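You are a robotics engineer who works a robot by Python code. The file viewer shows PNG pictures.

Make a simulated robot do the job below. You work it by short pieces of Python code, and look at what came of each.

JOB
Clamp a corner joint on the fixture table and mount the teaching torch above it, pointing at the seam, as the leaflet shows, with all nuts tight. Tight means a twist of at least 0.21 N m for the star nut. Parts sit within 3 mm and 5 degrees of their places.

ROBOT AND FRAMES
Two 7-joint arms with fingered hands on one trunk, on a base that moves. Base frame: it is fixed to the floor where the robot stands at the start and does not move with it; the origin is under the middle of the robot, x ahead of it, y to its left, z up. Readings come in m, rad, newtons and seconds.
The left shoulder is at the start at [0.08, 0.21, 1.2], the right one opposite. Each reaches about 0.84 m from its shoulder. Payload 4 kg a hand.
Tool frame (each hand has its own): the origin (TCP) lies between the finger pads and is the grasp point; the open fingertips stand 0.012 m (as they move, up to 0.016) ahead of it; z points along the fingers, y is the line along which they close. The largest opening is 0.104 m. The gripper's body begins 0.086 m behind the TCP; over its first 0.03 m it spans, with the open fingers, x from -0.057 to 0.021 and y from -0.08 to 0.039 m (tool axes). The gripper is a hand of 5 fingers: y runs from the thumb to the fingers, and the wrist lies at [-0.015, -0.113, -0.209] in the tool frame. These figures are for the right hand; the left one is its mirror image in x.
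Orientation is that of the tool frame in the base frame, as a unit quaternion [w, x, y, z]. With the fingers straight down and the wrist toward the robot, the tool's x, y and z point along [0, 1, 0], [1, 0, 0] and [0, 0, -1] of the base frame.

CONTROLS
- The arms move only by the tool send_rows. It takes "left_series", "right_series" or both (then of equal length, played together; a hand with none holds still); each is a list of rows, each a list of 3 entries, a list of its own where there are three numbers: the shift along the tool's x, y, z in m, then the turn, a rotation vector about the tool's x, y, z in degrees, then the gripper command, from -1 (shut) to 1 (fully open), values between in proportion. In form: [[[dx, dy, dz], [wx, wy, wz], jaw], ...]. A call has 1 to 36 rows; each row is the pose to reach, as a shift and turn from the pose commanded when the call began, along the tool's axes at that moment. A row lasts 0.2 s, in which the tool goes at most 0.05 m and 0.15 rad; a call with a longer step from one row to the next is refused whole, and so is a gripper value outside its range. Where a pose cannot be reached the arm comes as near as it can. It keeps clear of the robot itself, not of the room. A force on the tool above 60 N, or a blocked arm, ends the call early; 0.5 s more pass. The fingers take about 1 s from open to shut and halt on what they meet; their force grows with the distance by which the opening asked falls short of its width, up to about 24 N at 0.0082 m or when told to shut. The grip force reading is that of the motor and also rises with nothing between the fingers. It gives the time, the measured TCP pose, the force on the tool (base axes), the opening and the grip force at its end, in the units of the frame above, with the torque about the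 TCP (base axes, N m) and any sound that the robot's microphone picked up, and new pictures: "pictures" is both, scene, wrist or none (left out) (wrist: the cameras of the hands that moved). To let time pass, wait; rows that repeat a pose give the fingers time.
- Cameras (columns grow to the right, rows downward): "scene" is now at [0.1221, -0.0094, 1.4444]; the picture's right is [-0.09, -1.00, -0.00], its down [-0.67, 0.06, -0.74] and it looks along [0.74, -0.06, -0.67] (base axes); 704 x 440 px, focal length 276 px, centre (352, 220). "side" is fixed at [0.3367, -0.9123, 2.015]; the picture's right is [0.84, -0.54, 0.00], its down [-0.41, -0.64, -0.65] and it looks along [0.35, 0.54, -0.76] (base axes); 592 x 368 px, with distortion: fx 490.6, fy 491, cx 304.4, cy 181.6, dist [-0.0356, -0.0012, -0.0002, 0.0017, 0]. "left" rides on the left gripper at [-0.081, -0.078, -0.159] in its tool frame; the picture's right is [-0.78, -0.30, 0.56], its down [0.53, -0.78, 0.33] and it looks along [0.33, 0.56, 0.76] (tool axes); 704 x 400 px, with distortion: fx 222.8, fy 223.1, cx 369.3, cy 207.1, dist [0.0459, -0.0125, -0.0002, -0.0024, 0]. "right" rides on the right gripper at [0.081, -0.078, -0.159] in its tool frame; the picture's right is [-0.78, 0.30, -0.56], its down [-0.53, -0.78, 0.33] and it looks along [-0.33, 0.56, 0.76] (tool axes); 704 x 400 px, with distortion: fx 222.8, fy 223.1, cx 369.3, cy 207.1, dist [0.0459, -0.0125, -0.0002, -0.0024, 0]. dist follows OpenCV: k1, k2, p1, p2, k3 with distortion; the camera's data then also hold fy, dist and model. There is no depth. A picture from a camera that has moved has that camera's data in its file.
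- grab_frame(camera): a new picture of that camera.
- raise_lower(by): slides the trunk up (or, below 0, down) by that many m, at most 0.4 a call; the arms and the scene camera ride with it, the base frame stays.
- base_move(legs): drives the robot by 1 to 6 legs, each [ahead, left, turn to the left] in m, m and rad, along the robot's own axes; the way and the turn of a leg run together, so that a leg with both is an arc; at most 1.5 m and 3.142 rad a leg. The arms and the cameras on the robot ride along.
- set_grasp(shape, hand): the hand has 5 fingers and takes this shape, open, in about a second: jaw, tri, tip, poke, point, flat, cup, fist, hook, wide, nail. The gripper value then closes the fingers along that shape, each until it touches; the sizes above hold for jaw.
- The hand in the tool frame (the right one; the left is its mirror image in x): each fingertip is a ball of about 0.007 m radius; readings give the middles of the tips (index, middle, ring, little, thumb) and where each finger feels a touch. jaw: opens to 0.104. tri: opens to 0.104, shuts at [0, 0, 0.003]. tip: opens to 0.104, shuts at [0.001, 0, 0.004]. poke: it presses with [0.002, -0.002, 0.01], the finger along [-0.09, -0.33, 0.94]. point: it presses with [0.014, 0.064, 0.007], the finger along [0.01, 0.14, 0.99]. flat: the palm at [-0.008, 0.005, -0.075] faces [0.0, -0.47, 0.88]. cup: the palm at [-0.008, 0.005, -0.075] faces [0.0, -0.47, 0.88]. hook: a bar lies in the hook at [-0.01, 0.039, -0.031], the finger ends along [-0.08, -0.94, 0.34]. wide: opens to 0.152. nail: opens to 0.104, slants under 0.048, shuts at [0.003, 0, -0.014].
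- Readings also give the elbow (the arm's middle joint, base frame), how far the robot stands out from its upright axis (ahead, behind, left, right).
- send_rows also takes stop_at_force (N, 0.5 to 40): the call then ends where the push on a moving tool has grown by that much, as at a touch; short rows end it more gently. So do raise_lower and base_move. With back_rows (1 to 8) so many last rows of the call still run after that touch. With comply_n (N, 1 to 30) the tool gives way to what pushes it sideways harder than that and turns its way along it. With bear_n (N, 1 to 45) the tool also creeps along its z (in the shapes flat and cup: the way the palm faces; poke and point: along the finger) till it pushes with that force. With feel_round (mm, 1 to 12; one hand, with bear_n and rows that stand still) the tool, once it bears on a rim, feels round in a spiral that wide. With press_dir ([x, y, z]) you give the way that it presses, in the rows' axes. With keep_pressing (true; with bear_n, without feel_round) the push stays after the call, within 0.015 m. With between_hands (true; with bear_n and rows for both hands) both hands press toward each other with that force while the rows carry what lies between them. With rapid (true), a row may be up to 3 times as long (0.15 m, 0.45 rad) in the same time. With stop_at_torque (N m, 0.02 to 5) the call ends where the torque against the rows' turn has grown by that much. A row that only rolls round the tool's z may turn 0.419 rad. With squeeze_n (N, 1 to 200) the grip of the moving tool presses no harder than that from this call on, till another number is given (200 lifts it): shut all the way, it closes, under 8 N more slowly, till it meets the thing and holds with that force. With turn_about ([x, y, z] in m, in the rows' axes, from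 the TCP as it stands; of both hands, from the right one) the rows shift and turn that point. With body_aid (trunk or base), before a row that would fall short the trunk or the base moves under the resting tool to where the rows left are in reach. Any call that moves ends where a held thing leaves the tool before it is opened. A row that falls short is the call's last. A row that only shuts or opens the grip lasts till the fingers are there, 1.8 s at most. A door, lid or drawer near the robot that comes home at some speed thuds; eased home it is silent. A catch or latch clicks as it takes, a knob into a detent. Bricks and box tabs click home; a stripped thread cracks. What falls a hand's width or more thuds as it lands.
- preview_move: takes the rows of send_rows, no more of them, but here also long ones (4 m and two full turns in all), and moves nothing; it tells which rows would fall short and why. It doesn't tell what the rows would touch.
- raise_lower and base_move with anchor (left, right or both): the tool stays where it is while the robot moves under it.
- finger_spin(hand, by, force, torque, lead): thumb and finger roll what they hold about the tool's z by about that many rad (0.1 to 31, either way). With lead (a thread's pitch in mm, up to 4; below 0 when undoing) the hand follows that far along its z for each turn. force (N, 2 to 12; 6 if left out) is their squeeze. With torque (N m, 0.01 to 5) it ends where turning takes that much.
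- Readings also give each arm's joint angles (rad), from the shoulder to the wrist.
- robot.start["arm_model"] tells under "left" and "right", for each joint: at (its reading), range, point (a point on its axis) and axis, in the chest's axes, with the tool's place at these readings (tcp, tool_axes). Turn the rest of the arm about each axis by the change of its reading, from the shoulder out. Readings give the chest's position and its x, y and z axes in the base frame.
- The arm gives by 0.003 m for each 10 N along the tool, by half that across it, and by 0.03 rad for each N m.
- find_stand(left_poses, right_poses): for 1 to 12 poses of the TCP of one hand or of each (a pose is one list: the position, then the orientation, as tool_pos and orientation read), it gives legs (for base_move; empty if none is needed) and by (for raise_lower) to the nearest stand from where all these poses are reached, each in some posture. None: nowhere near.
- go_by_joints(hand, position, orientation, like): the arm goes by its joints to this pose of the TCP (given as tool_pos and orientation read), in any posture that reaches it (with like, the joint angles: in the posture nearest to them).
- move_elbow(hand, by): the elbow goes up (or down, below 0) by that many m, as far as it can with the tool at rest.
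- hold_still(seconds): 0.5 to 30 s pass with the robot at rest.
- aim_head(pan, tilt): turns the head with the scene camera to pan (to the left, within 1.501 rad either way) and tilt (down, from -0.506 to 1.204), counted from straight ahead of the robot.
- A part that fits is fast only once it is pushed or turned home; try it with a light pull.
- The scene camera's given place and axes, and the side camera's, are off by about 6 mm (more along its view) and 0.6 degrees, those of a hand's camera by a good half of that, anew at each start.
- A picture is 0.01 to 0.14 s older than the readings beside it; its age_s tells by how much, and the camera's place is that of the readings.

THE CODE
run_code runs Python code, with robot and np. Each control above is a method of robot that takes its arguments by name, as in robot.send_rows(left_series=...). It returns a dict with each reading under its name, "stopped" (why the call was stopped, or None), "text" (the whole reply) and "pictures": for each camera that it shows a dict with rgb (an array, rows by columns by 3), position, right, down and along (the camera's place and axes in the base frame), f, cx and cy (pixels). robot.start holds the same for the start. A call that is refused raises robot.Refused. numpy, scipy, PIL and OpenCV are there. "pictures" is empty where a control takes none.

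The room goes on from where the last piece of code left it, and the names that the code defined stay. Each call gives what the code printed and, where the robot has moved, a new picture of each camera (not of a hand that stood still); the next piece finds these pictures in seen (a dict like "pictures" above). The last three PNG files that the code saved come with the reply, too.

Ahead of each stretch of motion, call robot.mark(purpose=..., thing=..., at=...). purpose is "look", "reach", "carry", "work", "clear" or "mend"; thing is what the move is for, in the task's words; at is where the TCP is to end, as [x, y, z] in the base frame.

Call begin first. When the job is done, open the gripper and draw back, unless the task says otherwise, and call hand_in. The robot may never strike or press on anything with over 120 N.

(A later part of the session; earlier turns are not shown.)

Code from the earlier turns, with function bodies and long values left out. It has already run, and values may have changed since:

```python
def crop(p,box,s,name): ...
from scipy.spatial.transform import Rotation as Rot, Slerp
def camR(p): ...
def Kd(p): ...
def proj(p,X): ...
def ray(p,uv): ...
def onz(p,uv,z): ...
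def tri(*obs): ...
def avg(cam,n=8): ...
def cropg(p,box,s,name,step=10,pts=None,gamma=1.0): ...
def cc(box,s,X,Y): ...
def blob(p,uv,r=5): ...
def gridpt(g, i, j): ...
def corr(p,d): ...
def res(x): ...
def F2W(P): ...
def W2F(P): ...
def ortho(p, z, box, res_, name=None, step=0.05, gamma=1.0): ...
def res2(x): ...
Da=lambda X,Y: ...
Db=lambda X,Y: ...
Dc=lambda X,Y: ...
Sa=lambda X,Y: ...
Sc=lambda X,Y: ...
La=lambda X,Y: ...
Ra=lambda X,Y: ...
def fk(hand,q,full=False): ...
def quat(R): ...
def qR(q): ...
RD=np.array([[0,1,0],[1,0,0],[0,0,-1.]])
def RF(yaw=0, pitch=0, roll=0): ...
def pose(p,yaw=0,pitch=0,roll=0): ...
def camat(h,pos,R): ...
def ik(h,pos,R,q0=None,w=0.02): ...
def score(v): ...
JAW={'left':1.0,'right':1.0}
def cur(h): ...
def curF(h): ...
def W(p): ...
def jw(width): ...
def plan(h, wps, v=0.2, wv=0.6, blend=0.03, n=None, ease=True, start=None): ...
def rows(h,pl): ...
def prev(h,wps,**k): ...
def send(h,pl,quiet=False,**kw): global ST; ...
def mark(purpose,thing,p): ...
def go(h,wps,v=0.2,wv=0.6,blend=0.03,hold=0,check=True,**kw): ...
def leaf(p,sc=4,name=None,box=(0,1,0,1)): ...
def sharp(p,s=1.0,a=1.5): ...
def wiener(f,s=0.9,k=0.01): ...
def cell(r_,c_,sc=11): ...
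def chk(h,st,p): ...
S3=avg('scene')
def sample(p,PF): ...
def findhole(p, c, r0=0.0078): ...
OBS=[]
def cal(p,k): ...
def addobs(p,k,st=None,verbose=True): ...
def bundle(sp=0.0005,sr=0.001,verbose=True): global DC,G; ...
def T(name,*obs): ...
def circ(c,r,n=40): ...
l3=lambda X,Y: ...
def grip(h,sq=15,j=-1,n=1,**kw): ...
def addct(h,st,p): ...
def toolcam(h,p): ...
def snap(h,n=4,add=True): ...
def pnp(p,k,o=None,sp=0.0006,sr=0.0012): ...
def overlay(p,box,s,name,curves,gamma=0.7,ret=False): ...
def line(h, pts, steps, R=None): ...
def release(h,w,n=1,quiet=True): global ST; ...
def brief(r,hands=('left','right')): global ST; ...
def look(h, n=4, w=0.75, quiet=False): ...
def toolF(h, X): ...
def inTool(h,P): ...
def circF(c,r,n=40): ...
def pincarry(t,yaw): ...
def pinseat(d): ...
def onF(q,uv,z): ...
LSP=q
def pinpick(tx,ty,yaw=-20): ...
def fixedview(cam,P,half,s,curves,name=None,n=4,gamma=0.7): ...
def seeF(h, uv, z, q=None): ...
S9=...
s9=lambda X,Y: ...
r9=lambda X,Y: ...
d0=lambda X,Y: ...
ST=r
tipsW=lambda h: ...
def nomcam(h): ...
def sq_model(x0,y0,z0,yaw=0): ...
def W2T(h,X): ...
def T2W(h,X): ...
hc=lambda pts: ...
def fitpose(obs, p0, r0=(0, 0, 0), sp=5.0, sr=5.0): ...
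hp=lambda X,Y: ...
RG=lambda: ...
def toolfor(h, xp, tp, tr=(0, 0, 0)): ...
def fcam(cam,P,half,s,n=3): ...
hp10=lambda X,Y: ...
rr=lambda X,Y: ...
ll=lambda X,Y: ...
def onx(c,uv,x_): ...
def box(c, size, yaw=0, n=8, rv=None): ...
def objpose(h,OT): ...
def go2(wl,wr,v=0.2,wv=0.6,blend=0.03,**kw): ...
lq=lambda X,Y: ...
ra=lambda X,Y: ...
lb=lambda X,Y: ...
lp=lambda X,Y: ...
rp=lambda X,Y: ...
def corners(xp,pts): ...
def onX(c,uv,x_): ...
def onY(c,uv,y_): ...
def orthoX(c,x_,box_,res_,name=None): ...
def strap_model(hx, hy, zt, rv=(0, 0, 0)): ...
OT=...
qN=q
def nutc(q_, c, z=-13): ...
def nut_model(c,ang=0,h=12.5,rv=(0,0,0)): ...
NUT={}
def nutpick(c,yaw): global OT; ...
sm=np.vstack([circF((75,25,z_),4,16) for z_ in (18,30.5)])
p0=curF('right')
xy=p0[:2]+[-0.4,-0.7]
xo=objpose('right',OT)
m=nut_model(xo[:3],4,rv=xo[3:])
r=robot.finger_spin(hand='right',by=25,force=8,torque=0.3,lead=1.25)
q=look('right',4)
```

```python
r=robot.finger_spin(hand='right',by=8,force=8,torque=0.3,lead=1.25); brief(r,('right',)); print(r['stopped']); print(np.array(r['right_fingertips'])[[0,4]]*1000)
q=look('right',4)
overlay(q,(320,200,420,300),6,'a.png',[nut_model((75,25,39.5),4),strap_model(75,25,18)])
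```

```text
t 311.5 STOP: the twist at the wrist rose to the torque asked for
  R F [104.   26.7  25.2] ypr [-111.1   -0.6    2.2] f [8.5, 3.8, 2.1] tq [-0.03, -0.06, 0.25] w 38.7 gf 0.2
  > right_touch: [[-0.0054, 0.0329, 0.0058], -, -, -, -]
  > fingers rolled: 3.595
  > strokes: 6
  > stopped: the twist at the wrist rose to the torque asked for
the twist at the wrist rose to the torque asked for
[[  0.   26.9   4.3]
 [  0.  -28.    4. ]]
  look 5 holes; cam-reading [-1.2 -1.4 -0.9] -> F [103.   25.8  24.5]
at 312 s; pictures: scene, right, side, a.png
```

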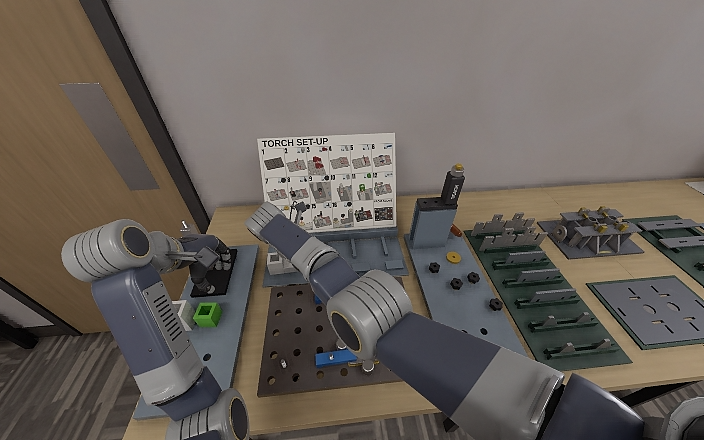

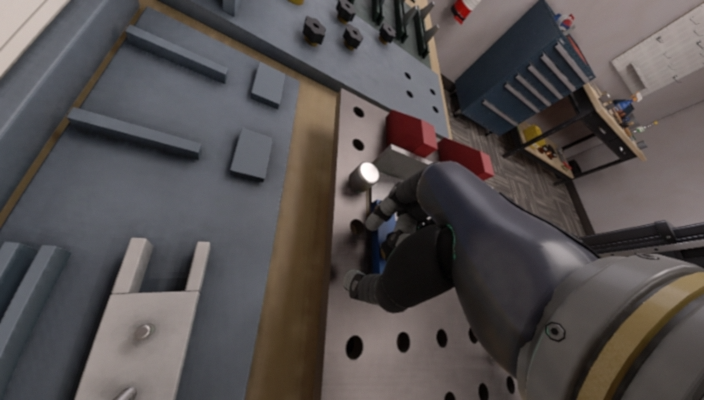

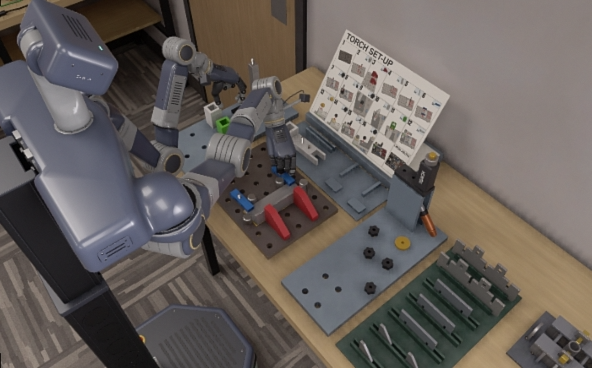

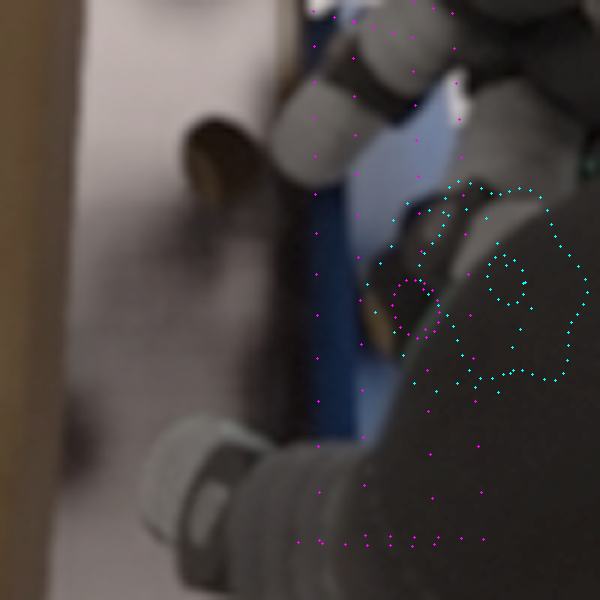

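```python
print(r['text'])
JAW['right']=jw(38)
p0=curF('right'); mark('mend','star nut',(75,25,80))
r=go('right',[(p0+[5,2,12],None),(p0+[3,2,60],None)],v=0.08,blend=0.008)
prev('right',[((90,25,90),RF(-40)),((75,25,80),RF(40),jw(46))])
```

```text
t: 311.5
left_tool_pos: [0.7708, 0.1567, 1.0517]
left_orientation: [0.0, 0.731, 0.683, -0.005]
left_force: [-0.9, -0.3, -0.5]
left_mean force: [0.2, 0.01, -0.1]
left_wrist_torque: [-0.02, 0.01, -0.02]
left_grip_width: 0.0426
left_gripper_force: 0.0
left_shape: tri
left_fingertips: [[-0.009, 0.0288, 0.0039], [0.0099, 0.0293, 0.0041], [0.025, -0.0073, -0.0566], [0.0362, -0.0082, -0.0622], [-0.0003, -0.0291, 0.002]]
left_joint angles: [0.009, 0.572, 0.297, 1.93, 0.136, -1.901, -0.4]
left_elbow: [0.5118, 0.0846, 1.0188]
right_tool_pos: [0.8375, -0.064, 0.9299]
right_orientation: [-0.003, 0.991, -0.13, 0.02]
right_force: [8.5, 3.8, 2.1]
right_mean force: [5.38, 2.29, 0.15]
right_wrist_torque: [-0.03, -0.06, 0.25]
right_grip_width: 0.0387
right_gripper_force: 0.2
right_shape: tip
right_fingertips: [[0.0, 0.0269, 0.0043], [-0.0093, -0.0039, -0.0466], [-0.0248, -0.0069, -0.0559], [-0.0362, -0.0077, -0.0626], [0.0, -0.028, 0.004]]
right_touch: [[-0.0054, 0.0329, 0.0058], -, -, -, -]
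right_joint angles: [-0.641, 1.297, 0.063, 0.084, -0.433, -1.894, 2.564]
right_elbow: [0.6195, -0.1574, 1.1795]
trunk travel left (down, up): [-0.655, 0.185]
robot x, y, heading: [0.3083, -0.15, 0.107]
stands out: [0.607, 0.27, 0.335, 0.298]
chest position: [0.3151, -0.145, 1.2794]
chest axes: [[0.9941, 0.1086, -0.0044], [-0.1086, 0.9941, -0.0016], [0.0042, 0.002, 1.0]]
head pan, tilt: [-0.087, 0.728]
fingers rolled: 3.595
strokes: 6
stopped: the twist at the wrist rose to the torque asked for
t 313.9
  R F [101.3  26.1  83.1] ypr [-111.6   -0.2    1.7] f [-0.7, 0.3, 0.2] tq [0.02, 0.01, 0.01] w 35.9 gf 0.0
25 every row is in reach
right fingertips at the last pose, as now bent (base frame): [[0.828, -0.049, 0.982], [0.813, -0.078, 1.033], [0.822, -0.092, 1.041], [0.83, -0.1, 1.047], [0.79, -0.088, 0.982]]
at 314 s; pictures: scene, right, side
```

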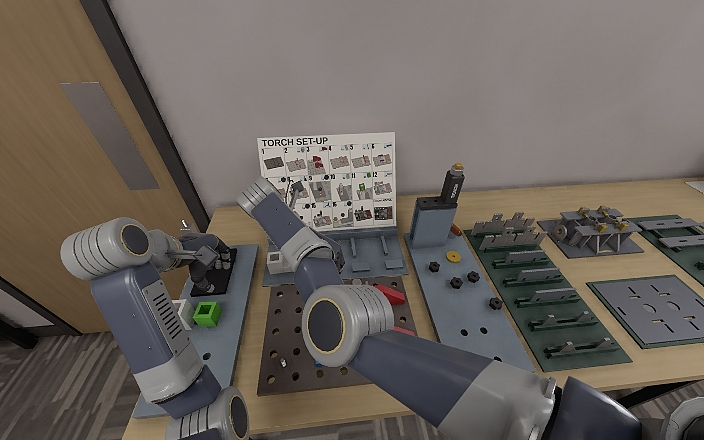

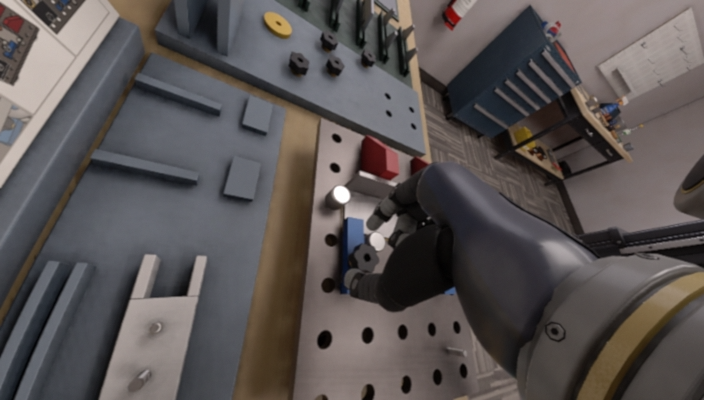

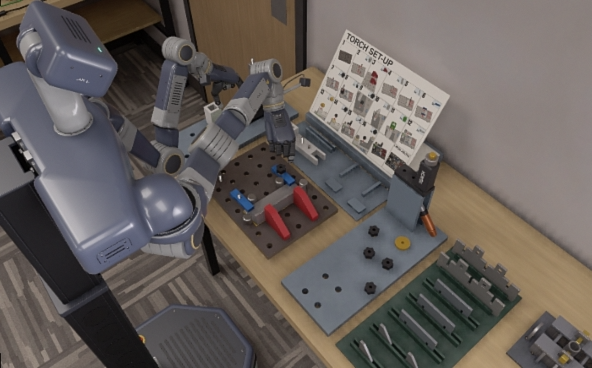

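```python
r=go('right',[((90,25,90),RF(-40)),((75,25,80),RF(40),jw(42)),((75,25,60),RF(50))],wv=0.62)
q=look('right',6); print(ST['right_joint angles'])
overlay(q,(290,190,430,330),6,'a.png',[nut_model((75,25,39.5),4),strap_model(75,25,18)])
D_=avg('side',6); n0=len(OBS); addobs(D_,'D'); del OBS[n0:]
ortho(q,0.0395,(0.04,0.11,-0.01,0.06),0.0001,'b.png',step=0.01,gamma=.6)
```

```text
t 319.9
  R F [75.1 26.2 61. ] ypr [50.   0.1  0. ] f [0.1, -0.9, -0.2] tq [0.03, -0.01, 0.01] w 38.2 gf 0.0
  look 8 holes; cam-reading [ 0.3  0.5 -1.5] -> F [75.3 26.6 59.9]
[-0.752, 0.586, 0.545, 1.552, 0.093, -1.539, -0.644]
D 6 holes; r 0.007409625099316721 shift mm [-0.1   0.36  0.  ]
at 320 s; pictures: scene, right, side, a.png, b.png
```

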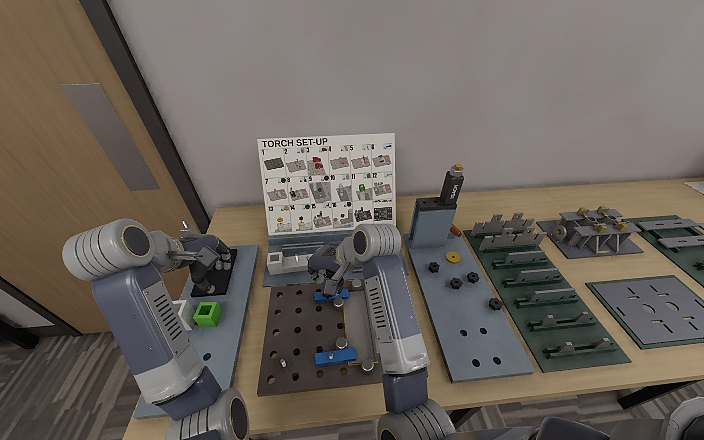

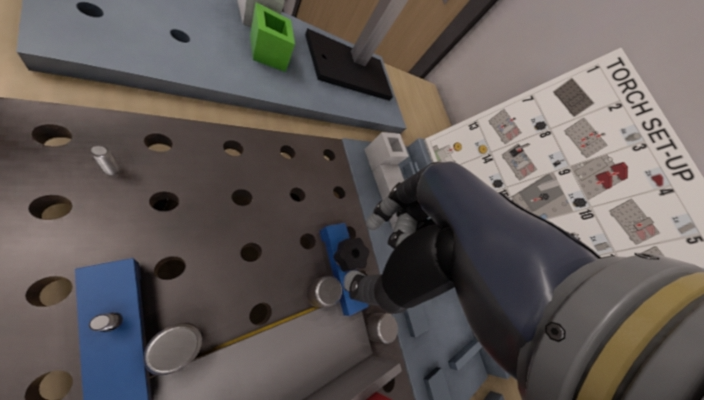

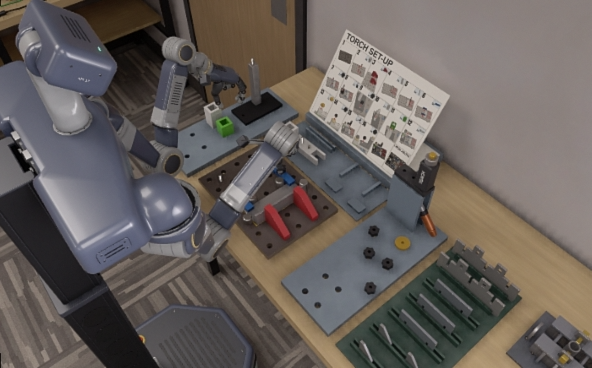

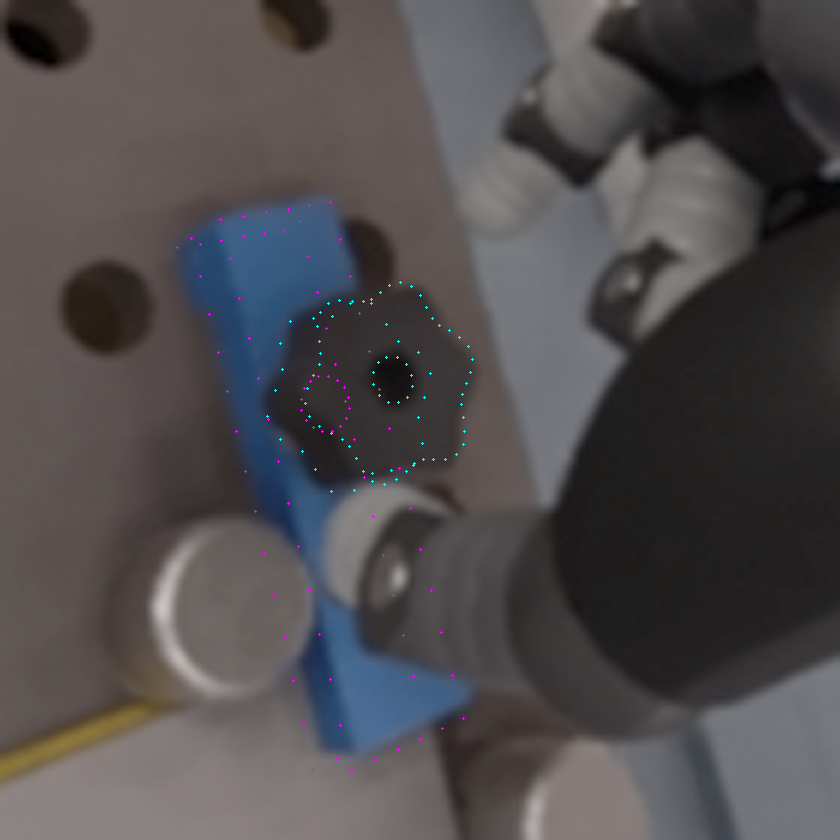

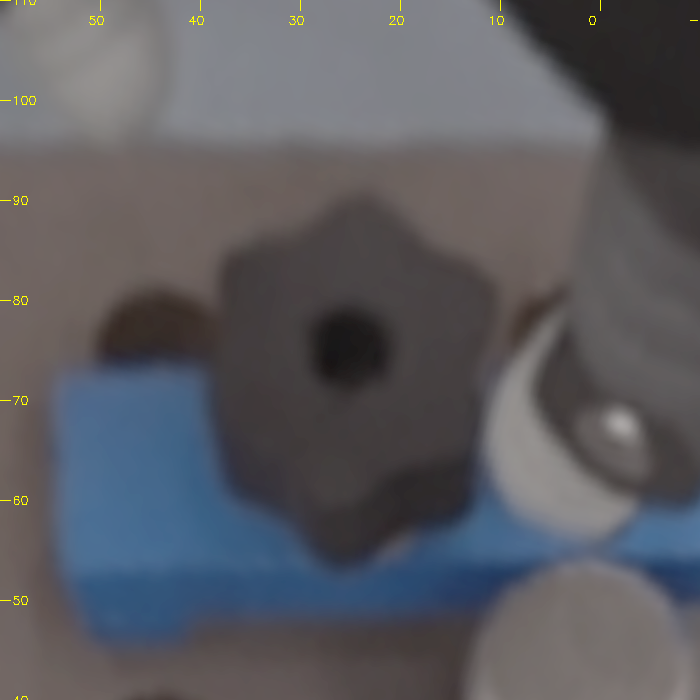

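```python
def nutang(q_,c):
    an=np.radians(np.arange(0,360,3.)); rr_=np.array([13.3,14,14.7])
    P=np.stack([c[0]+np.cos(an)[:,None]*rr_,c[1]+np.sin(an)[:,None]*rr_,c[2]+0*an[:,None]*rr_],-1)/1000
    v=sample(q_,P); ref=np.nanmedian(sample(q_,(circ(c,8,24)/1000)[None]),axis=(0,1))
    d=np.minimum(np.linalg.norm(v-ref,axis=-1).mean(1),25)
    cp=W2F(q_['position'])*1000; a0=np.arctan2(c[1]-cp[1],c[0]-cp[0]); w=np.clip(np.cos(an-a0)+0.3,0,1)
    d=d-(d*w).sum()/w.sum(); z=-(d*w*np.exp(6j*an)).sum()/w.sum()
    return np.degrees(np.angle(z))/6,abs(z)
print(nutang(q,(75.2,25,39.5)),nutang(qN,(43,-297.8,-13.2)),nutang(qN,(100.1,-327.5,-13.2)),nutang(qN,(160.6,-284.4,-13.2)))
def yawof(h):
    return Rot.from_matrix(RG().T@cur(h)[1]@RD.T).as_euler('ZYX',degrees=True)[0]
def tq(r,h): return r[h+'_wrist_torque'][2]
def twist(h,c,deg,step,stop=None,hold=0,dz=0,**kw):
    # turn the hand about the vertical through c (mm F); deg<0: clockwise from above
    p0=curF(h); R0_=cur(h)[1]; n=int(np.ceil(abs(deg)/step)); pl=[]; c=np.r_[c[0],c[1],p0[2]]
    for i in range(1,n+1):
        Rz=Rot.from_euler('z',deg*i/n,degrees=True).as_matrix(); pl.append((W(c+Rz@(p0-c)+[0,0,dz*i/n]),Rz@R0_,JAW[h]))
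    pl+=[pl[-1]]*hold
    if stop: kw['stop_at_torque']=stop
    return send(h,pl,**kw)
def ontonut(h,c,yaw,sq=22):
    d=np.array([np.cos(np.radians(yaw)),np.sin(np.radians(yaw))])*1.0
    go(h,[((*(np.array(c[:2])+d),c[2]+12),RF(yaw)),((*(np.array(c[:2])+d),c[2]-3),RF(yaw))],v=0.06,wv=0.5,blend=0.004,check=False)
    return grip(h,sq)
mark('work','star nut',(75,25,36.5))
r=ontonut('right',(75.1,25,39.5),24)
r=twist('right',(75.1,25),-24,1.5,stop=0.25)
print(yawof('right'))
```

```text
(np.float64(-5.260994941781202), np.float64(4.203738338549452)) (np.float64(2.7938291620568925), np.float64(4.1802377711193)) (np.float64(10.368850463294121), np.float64(1.8155959768812748)) (np.float64(25.145603600572645), np.float64(0.18747866473947167))
t 321.8
  R F [75.6 23.7 37.8] ypr [24.1  0.   0.2] f [-0.2, 0.1, -0.4] tq [0.0, 0.0, -0.02] w 38.2 gf 0.0
t 323.1
  R F [75.9 24.1 37.5] ypr [24.1  0.   0.2] f [1.7, 0.2, 0.1] tq [0.0, 0.01, -0.02] w 19.9 gf 22.2
  > right_touch: [[0.0006, 0.0153, 0.0039], -, -, -, [-0.0013, -0.0149, 0.003]]
  tips [[0.6, 18.4, 4.4], [-7.8, -2.9, -51.9], [-1.1, -20.4, 2.9]]
t 326.2 STOP: stopped in row 10 (right hand): the torque grew by the amount asked; the commanded pose is now the measured on
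  R F [77.6 24.8 38.4] ypr [11.   0.2  0.1] f [1.4, 0.4, -0.5] tq [0.03, -0.01, 0.27] w 19.2 gf 21.7
  > right_touch: [[0.0006, 0.0145, 0.0045], -, -, -, [-0.0019, -0.0149, 0.0032]]
10.966321117138344
at 326 s; pictures: scene, right, side
```

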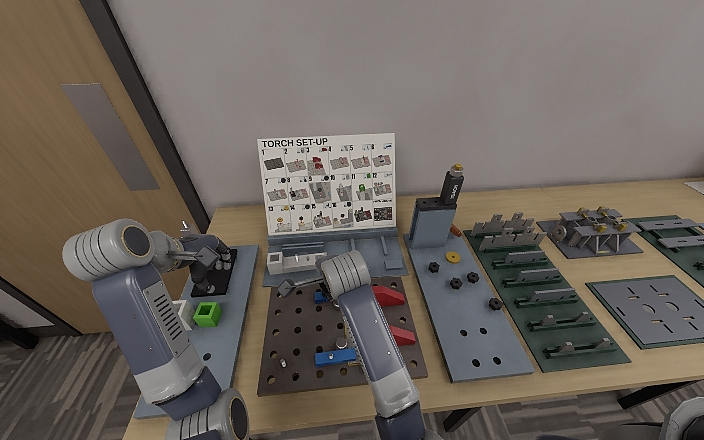

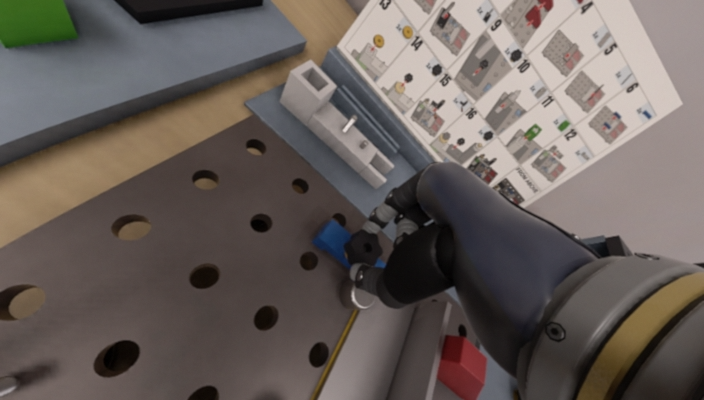

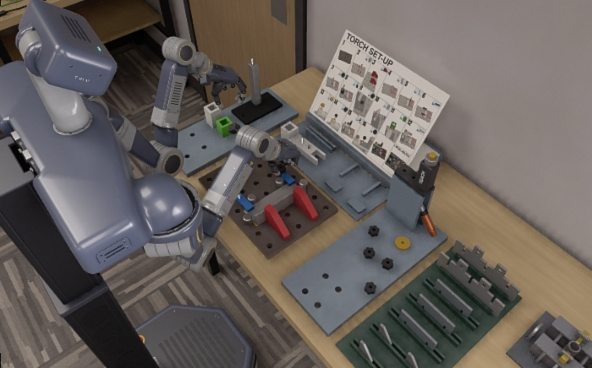

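```python
q=look('right',6); print(nutang(q,(75.2,25,39.5)))
ortho(q,0.0395,(0.05,0.10,0.0,0.05),0.0001,'b.png',step=0.01,gamma=.6)
r=robot.hold_still(seconds=0.5); print([l for l in r['text'].split('\n') if l.startswith('right') and ('force' in l or 'torque' in l)]); ST=r
```

```text
look 7 holes; cam-reading [-0.4 -0.7 -1.8] -> F [77.2 24.3 37.1]
(np.float64(-7.029027615603695), np.float64(5.120073791227129))
['right_force: [1.1, -0.1, 0.0]', 'right_mean force: [0.82, 0.28, 0.1]', 'right_wrist_torque: [0.02, -0.03, 0.26]', 'right_gripper_force: 21.7']
at 327 s; pictures: scene, side, b.png
```

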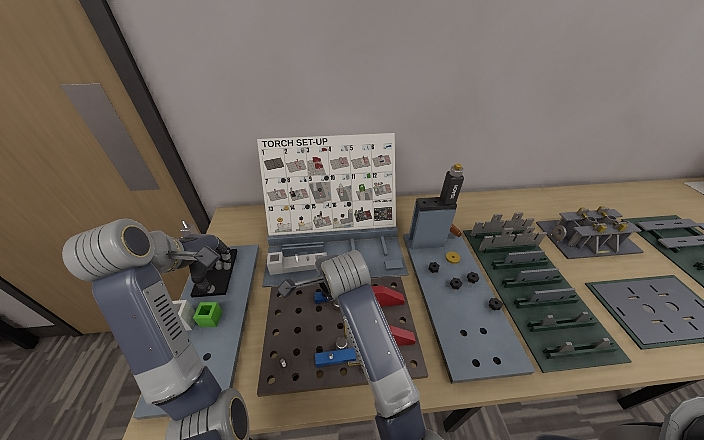

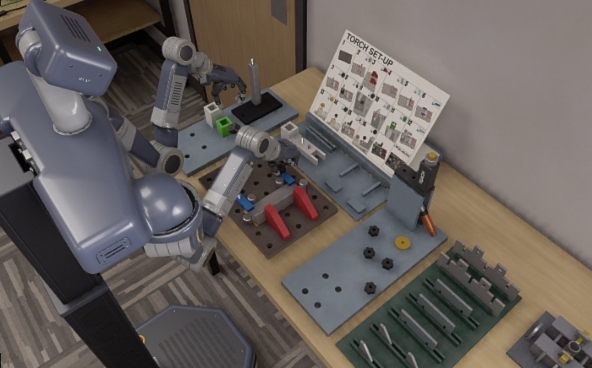

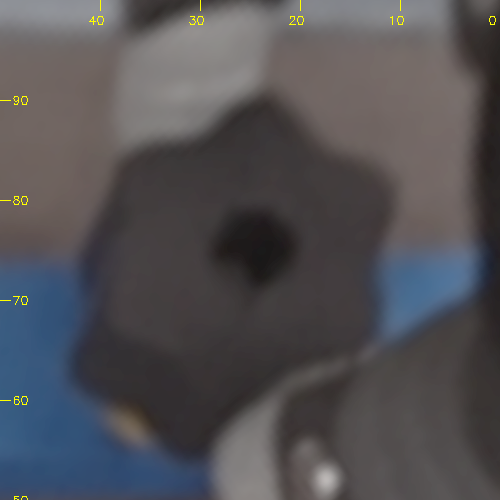

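```python
p0=curF('right'); mark('clear','star nut',p0+[0,0,40]); release('right',42)
c=NUT['b']; mark('reach','star nut',(c[0],c[1],-16))
r=go('right',[(p0+[0,0,75],None),((95,-250,110),RF(35)),((c[0],c[1],70),RF(40)),((c[0],c[1],8),RF(40))],blend=0.025)
q=look('right',4); c2=nutc(q,c,-13.2); print(c2,nutang(q,(*c2,-13.2)))
q=nutpick(c,40)
p0=curF('right'); mark('carry','star nut',(-75,25,41))
r=go('right',[(p0+[0,0,30],None),(p0+[0,20,125],None),((-40,-60,120),RF(45)),((-74,26,95),None),((-74,26,57),None)],v=0.18,blend=0.02)
q=look('right',6); xo=objpose('right',OT); print(xo)
sm=np.vstack([circF((-75,25,z_),4,16) for z_ in (18,30.5)])
m=nut_model(xo[:3],10,rv=xo[3:])
overlay(q,(320,200,420,300),7,'a.png',[m,sm])
```

```text
t 332.5
  R F [  99.7 -329.3    8.5] ypr [40.1  0.1 -0.2] f [1.5, -0.7, 0.2] tq [0.01, -0.01, -0.02] w 43.4 gf 0.1
  look 3 holes; cam-reading [ 0.1  0.7 -1. ] -> F [  99.9 -328.7    7.8]
[ 100.3812 -328.1595] (np.float64(10.460791236301192), np.float64(3.8449486916541677))
t 335.4
  R F [ 100.3 -327.2  -17.3] ypr [40.  -0.3  0.2] f [-0.7, 0.0, 0.1] tq [0.03, 0.0, -0.04] w 25.8 gf 12.0
  > right_touch: [[0.0001, 0.0147, 0.0037], -, -, -, [0.0003, -0.0147, 0.0027]]
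  tips [[1.2, 18.9, 4.7], [-8.3, -4.2, -52.0], [0.1, -20.2, 3.3]]
  look 0 holes; cam-reading [ 0.2  0.5 -2.3] -> F [ 100.4 -327.   -18.4]
nut [  99.5551 -327.7643] tcp [ 100.386  -326.9704  -18.449 ]
t 339.4
  R F [-74.9  25.2  58.2] ypr [44.7 -0.1 -0. ] f [-0.2, 0.1, 0.4] tq [0.03, 0.02, 0.0] w 25.8 gf 11.9
  > right_touch: [[-0.0002, 0.0141, 0.0037], -, -, -, [0.0011, -0.0145, 0.0031]]
  look 8 holes; cam-reading [-0.5  1.  -0. ] -> F [-75.1  26.   58.2]
[-75.9445  25.15    63.3983  -0.0204  -0.4116   4.6695]
at 339 s; pictures: scene, right, side, a.png
```

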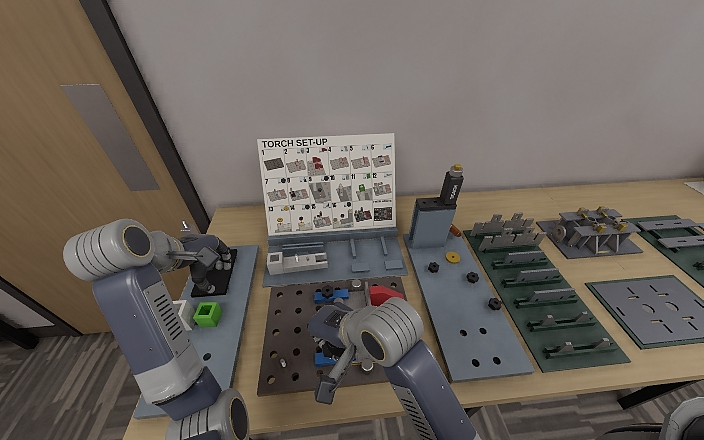

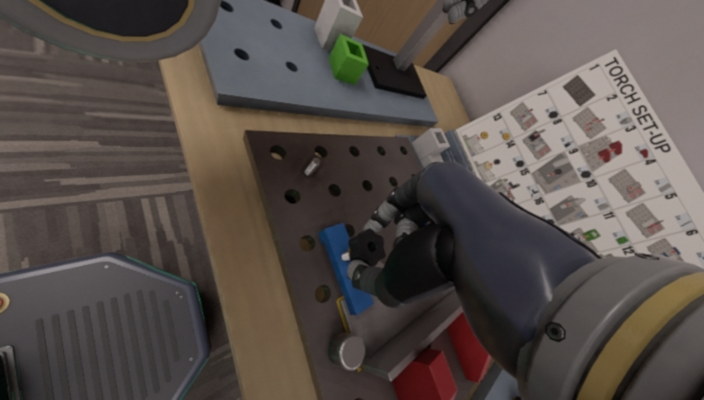

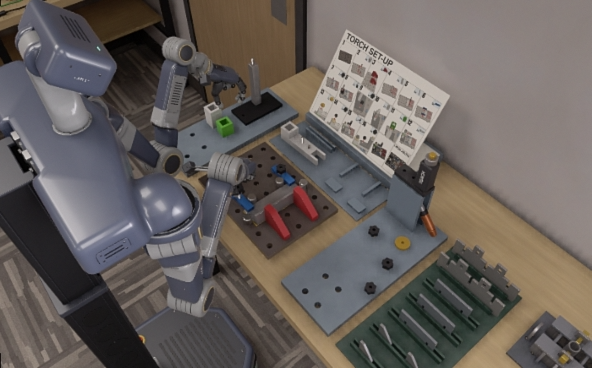

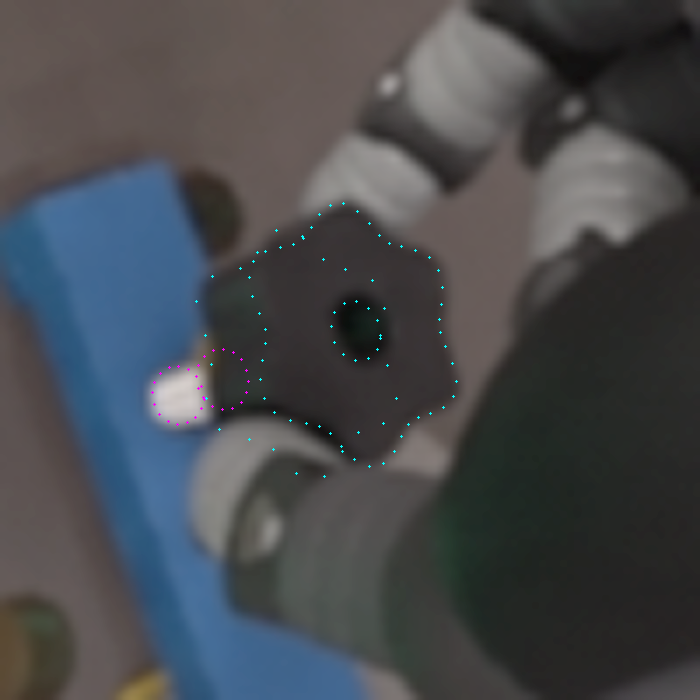

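```python
p0=curF('right'); xy=p0[:2]+[1.2,0.0]
r=send('right',line('right',[(*xy,52),(*xy,44),(*xy,35)],[2.5,1.6,1.2]),stop_at_force=3)
q=look('right',4); xo=objpose('right',OT); print(xo)
overlay(q,(320,200,420,300),6,'a.png',[nut_model(xo[:3],10,rv=xo[3:]),sm])
```

```text
t 341.3 STOP: stopped in row 7 (right hand): the force on the tool changed by as much as was asked; the commanded pose now l
  R F [-73.4  25.1  49.5] ypr [44.7 -0.   0. ] f [0.7, -0.2, 1.9] tq [-0.01, 0.05, 0.01] w 25.9 gf 12.1
  > right_touch: [[0.0001, 0.0159, 0.0032], -, -, -, [0.0006, -0.0137, 0.0027]]
  look 9 holes; cam-reading [-0.4  1.9 -0.3] -> F [-73.5  26.6  49.3]
[-74.3182  25.7204  54.5336   0.0557  -0.4433   4.6363]
at 341 s; pictures: scene, right, side, a.png
```

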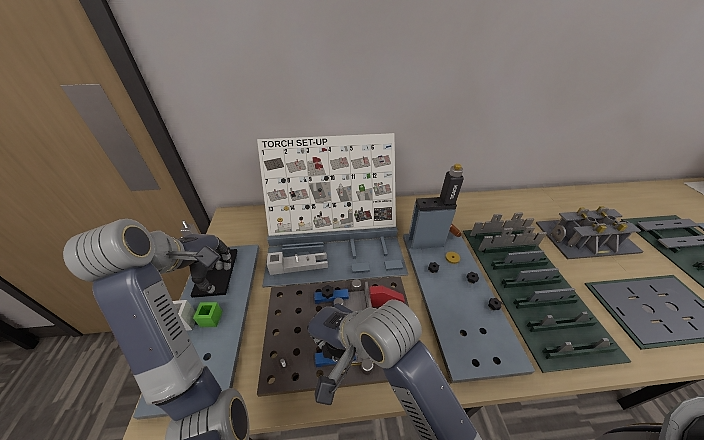

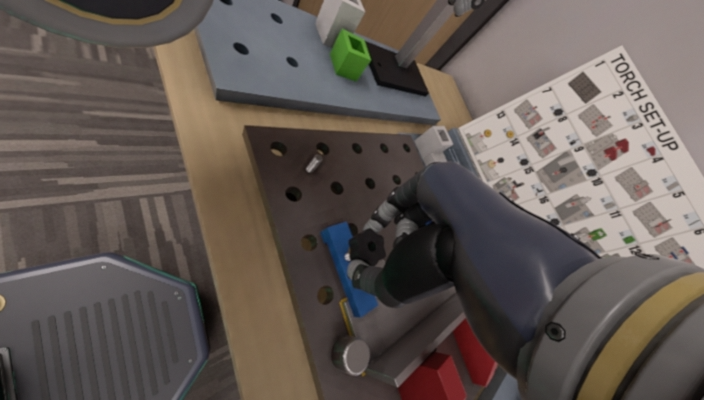

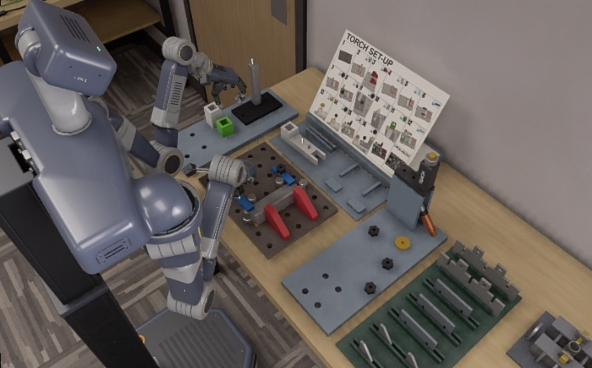

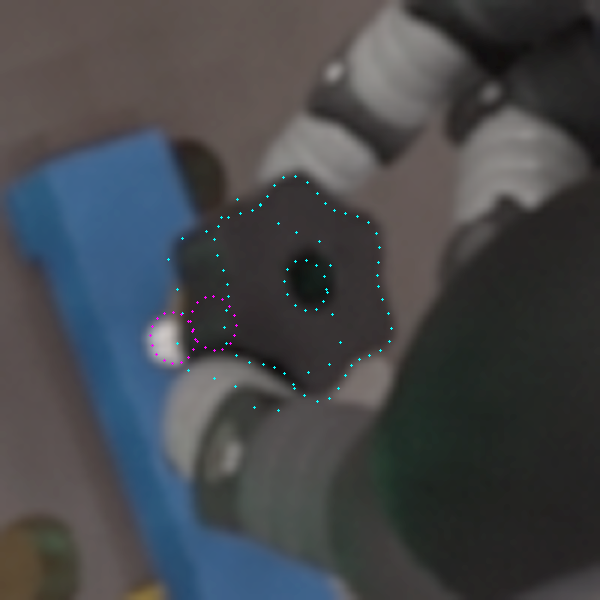

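```python
p0=curF('right'); xy=p0[:2]+[-1.7,-0.3]; mark('mend','star nut',(*xy,38))
r=send('right',line('right',[p0+[0,0,1.5],(*xy,p0[2]+1.5),(*xy,44),(*xy,35)],[1.5,1,1.5,1.2]),stop_at_force=3)
q=look('right',4); xo=objpose('right',OT); print(xo)
overlay(q,(320,200,420,300),6,'a.png',[nut_model(xo[:3],10,rv=xo[3:]),sm])
```

```text
t 344.9 STOP: stopped in row 16 (right hand): the force on the tool changed by as much as was asked; the commanded pose now 
  R F [-75.5  24.9  40. ] ypr [44.7 -0.   0. ] f [-0.5, -1.3, 1.6] tq [0.02, 0.01, -0.03] w 24.1 gf 11.3
  > right_touch: [[-0.0015, 0.0154, 0.004], -, -, -, [-0.0001, -0.0152, 0.0033]]
  look 10 holes; cam-reading [-0.1  1.8 -1.4] -> F [-75.4  26.2  38.9]
[-76.246   25.3815  44.1525   0.0607  -0.3784   4.6321]
at 345 s; pictures: scene, right, side, a.png
```

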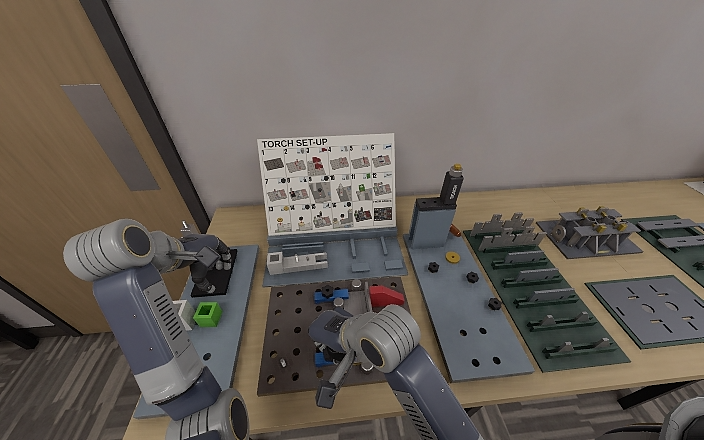

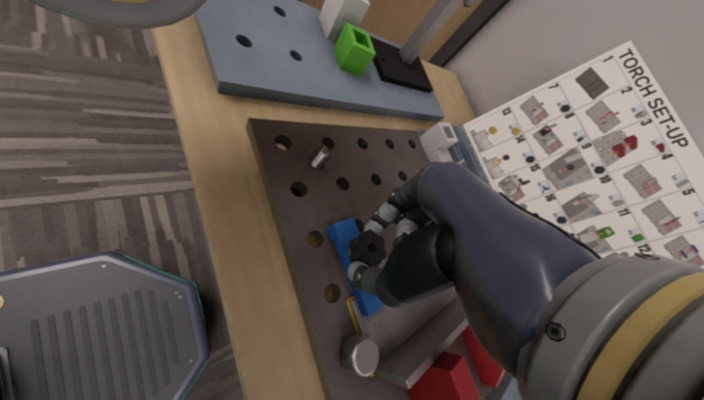

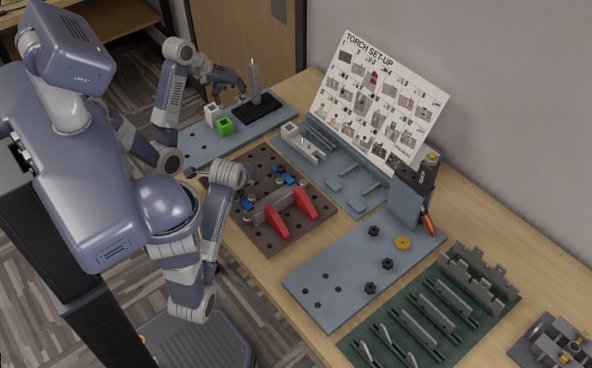

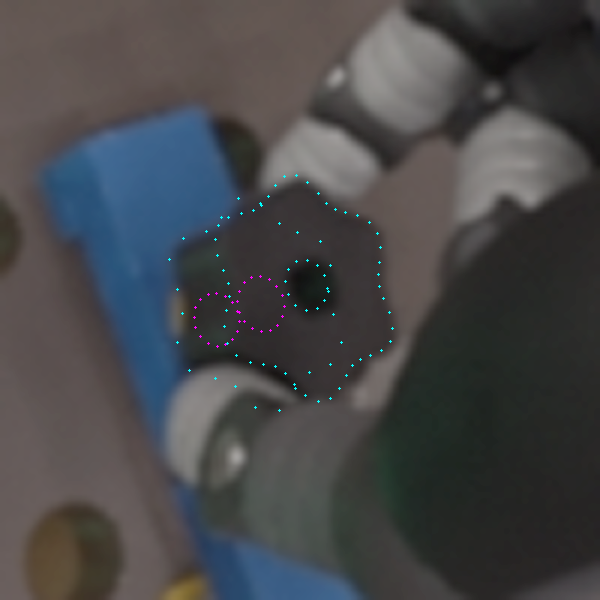

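```python
mark('work','star nut',curF('right')-[0,0,3.5])
r=robot.finger_spin(hand='right',by=25,force=8,lead=1.25); brief(r,('right',))
q=look('right',4); c2=nutc(q,(-75,25),39.5); print(c2,nutang(q,(*c2,39.5)))
overlay(q,(300,190,420,320),6,'a.png',[nut_model((-75,25,39.5),nutang(q,(*c2,39.5))[0]),strap_model(-75,25,18)])
```

```text
t 433.0 STOP: it turns too hard, or the strokes slip, at about 0.33 N m
  R F [-66.6  30.1  34.3] ypr [57.1  0.5  0.9] f [-0.7, -4.4, 1.4] tq [-0.05, 0.03, 0.03] w 37.8 gf 0.0
  > right_touch: [-, -, -, -, [0.001, -0.022, 0.004]]
  > fingers rolled: 20.071
  > strokes: 31
  > stopped: it turns too hard, or the strokes slip, at about 0.33 N m
  look 7 holes; cam-reading [-0.5  0.  -2.2] -> F [-67.   30.2  32.6]
[-74.8047  25.1505] (np.float64(2.327443494737317), np.float64(5.775414285135032))
at 433 s; pictures: scene, right, side, a.png
```

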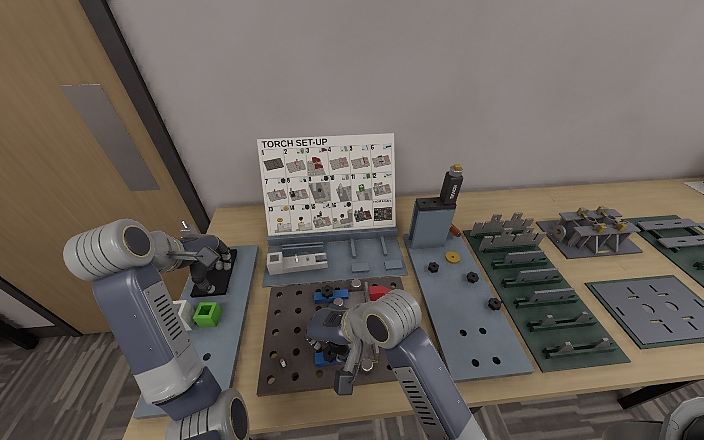

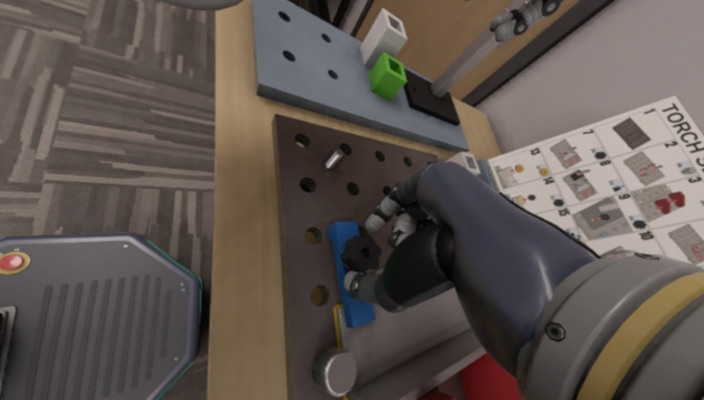

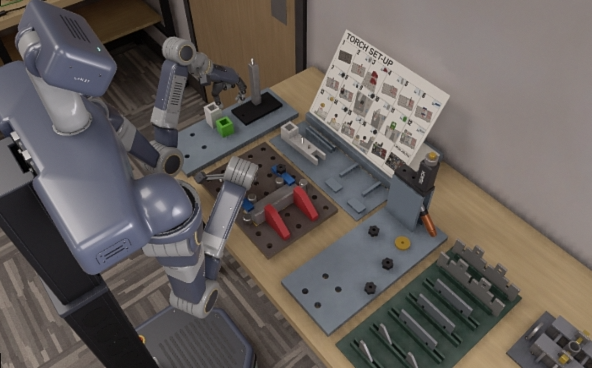

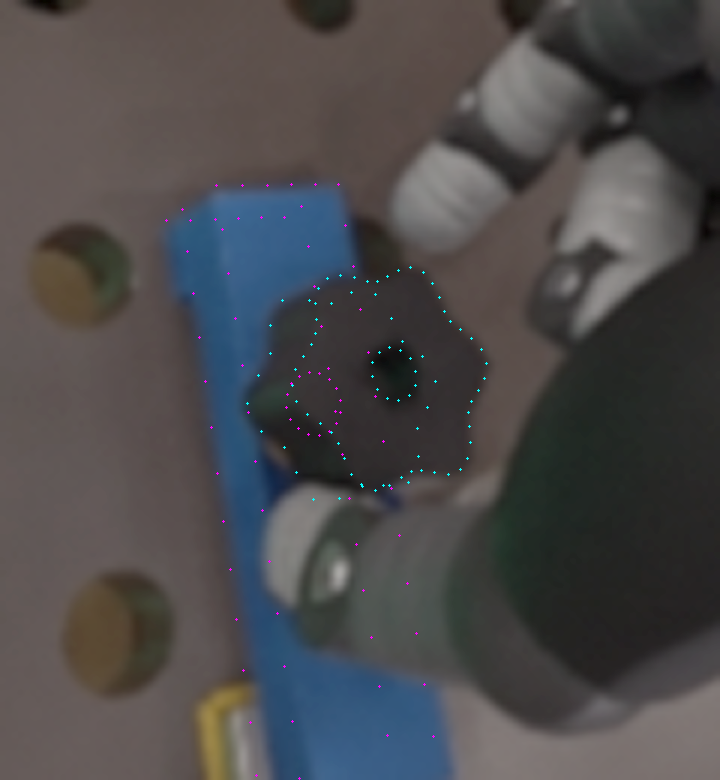

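```python
JAW['right']=jw(38)
c=(-74.8,25.1,39.5); d=np.array([np.cos(np.radians(32)),np.sin(np.radians(32))])
go('right',[((c[0]+1.5,c[1]+1.5,36),RF(52),jw(40)),((*(np.array(c[:2])+d*0.8),37.5),RF(32),jw(40))],v=0.04,wv=0.4,blend=0.002,check=False)
r=grip('right',22)
r=twist('right',c,-24,1.5,stop=0.26)
q=look('right',4); print(nutang(q,c))
```

```text
t 434.9
  R F [-76.3  27.1  37.6] ypr [32.2  0.2  0.1] f [0.1, 1.1, -0.3] tq [-0.01, -0.01, -0.02] w 40.3 gf 0.2
t 436.4
  R F [-76.2  27.   37.5] ypr [32.2  0.2  0.1] f [0.8, -0.5, 1.5] tq [0.02, 0.02, -0.02] w 23.1 gf 22.2
  > right_touch: [[0.0002, 0.0139, 0.0041], -, -, -, [0.0, -0.0165, 0.0024]]
  tips [[0.2, 16.5, 3.7], [-7.8, -2.8, -51.8], [0.1, -20.3, 3.2]]
t 440.7 STOP: stopped in row 15 (right hand): the torque grew by the amount asked; the commanded pose is now the measured on
  R F [-74.2  26.2  37.8] ypr [12.2  0.1 -0.2] f [-1.1, -2.4, -0.1] tq [0.01, -0.03, 0.28] w 23.0 gf 21.6
  > right_touch: [[0.0041, 0.0129, 0.0036], -, -, -, [0.0001, -0.0161, 0.0036]]
  look 12 holes; cam-reading [ 0.9 -0.5 -1.6] -> F [-73.5  25.8  36.6]
(np.float64(-1.078201181521537), np.float64(4.927862911876743))
at 441 s; pictures: scene, right, side
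```

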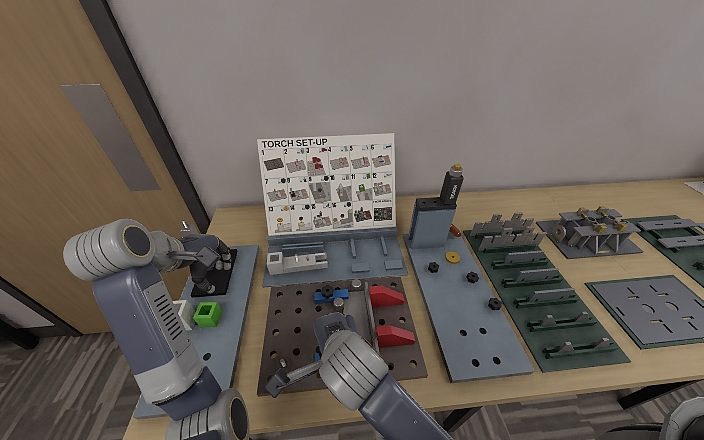

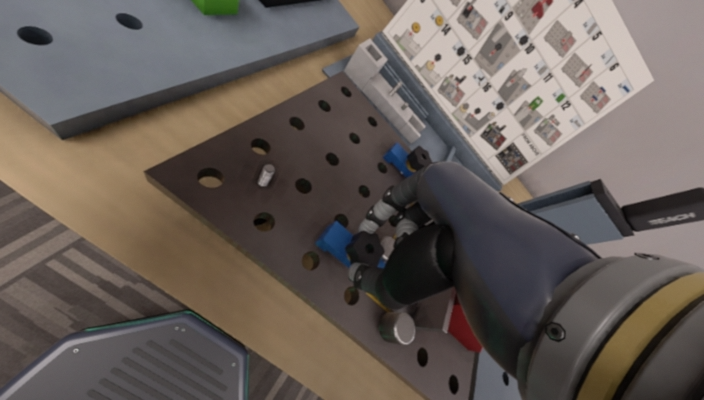

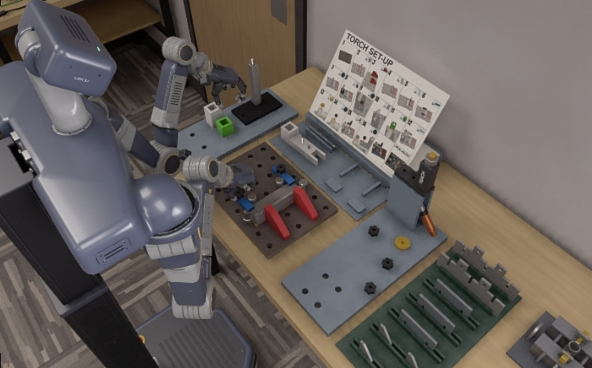

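```python
p0=curF('right'); mark('clear','star nut',p0+[0,0,40]); release('right',42)
mark('reach','star nut',(28.5,-405,80))
r=go('right',[(p0+[0,0,75],None),((10,-280,115),RF(15)),((28.5,-400,90),RF(15))],blend=0.03)
Sx=cal(avg('scene',8),'S'); Dx=cal(avg('side',8),'D'); qL3=look('left',6)
overlay(S9 if False else cal(S3,'S'),(160,210,250,335),9,'a.png',[],gamma=.6)
overlay(LSP,(180,0,440,200),5,'b.png',[],gamma=.55)
ortho(Sx,0.018,(-0.12,0.12,-0.1,0.08),0.0003,'c.png',step=0.025,gamma=.8)
```

```text
t 446.2
  R F [  29.3 -399.3   90.3] ypr [15.   0.  -0.3] f [-0.9, 0.6, 0.7] tq [0.0, -0.03, -0.03] w 42.6 gf 0.1
  look 10 holes; cam-reading [0.5 0.2 0.1] -> F [ 61.4 250.7 148.4]
at 446 s; pictures: scene, right, side, a.png, b.png, c.png
```

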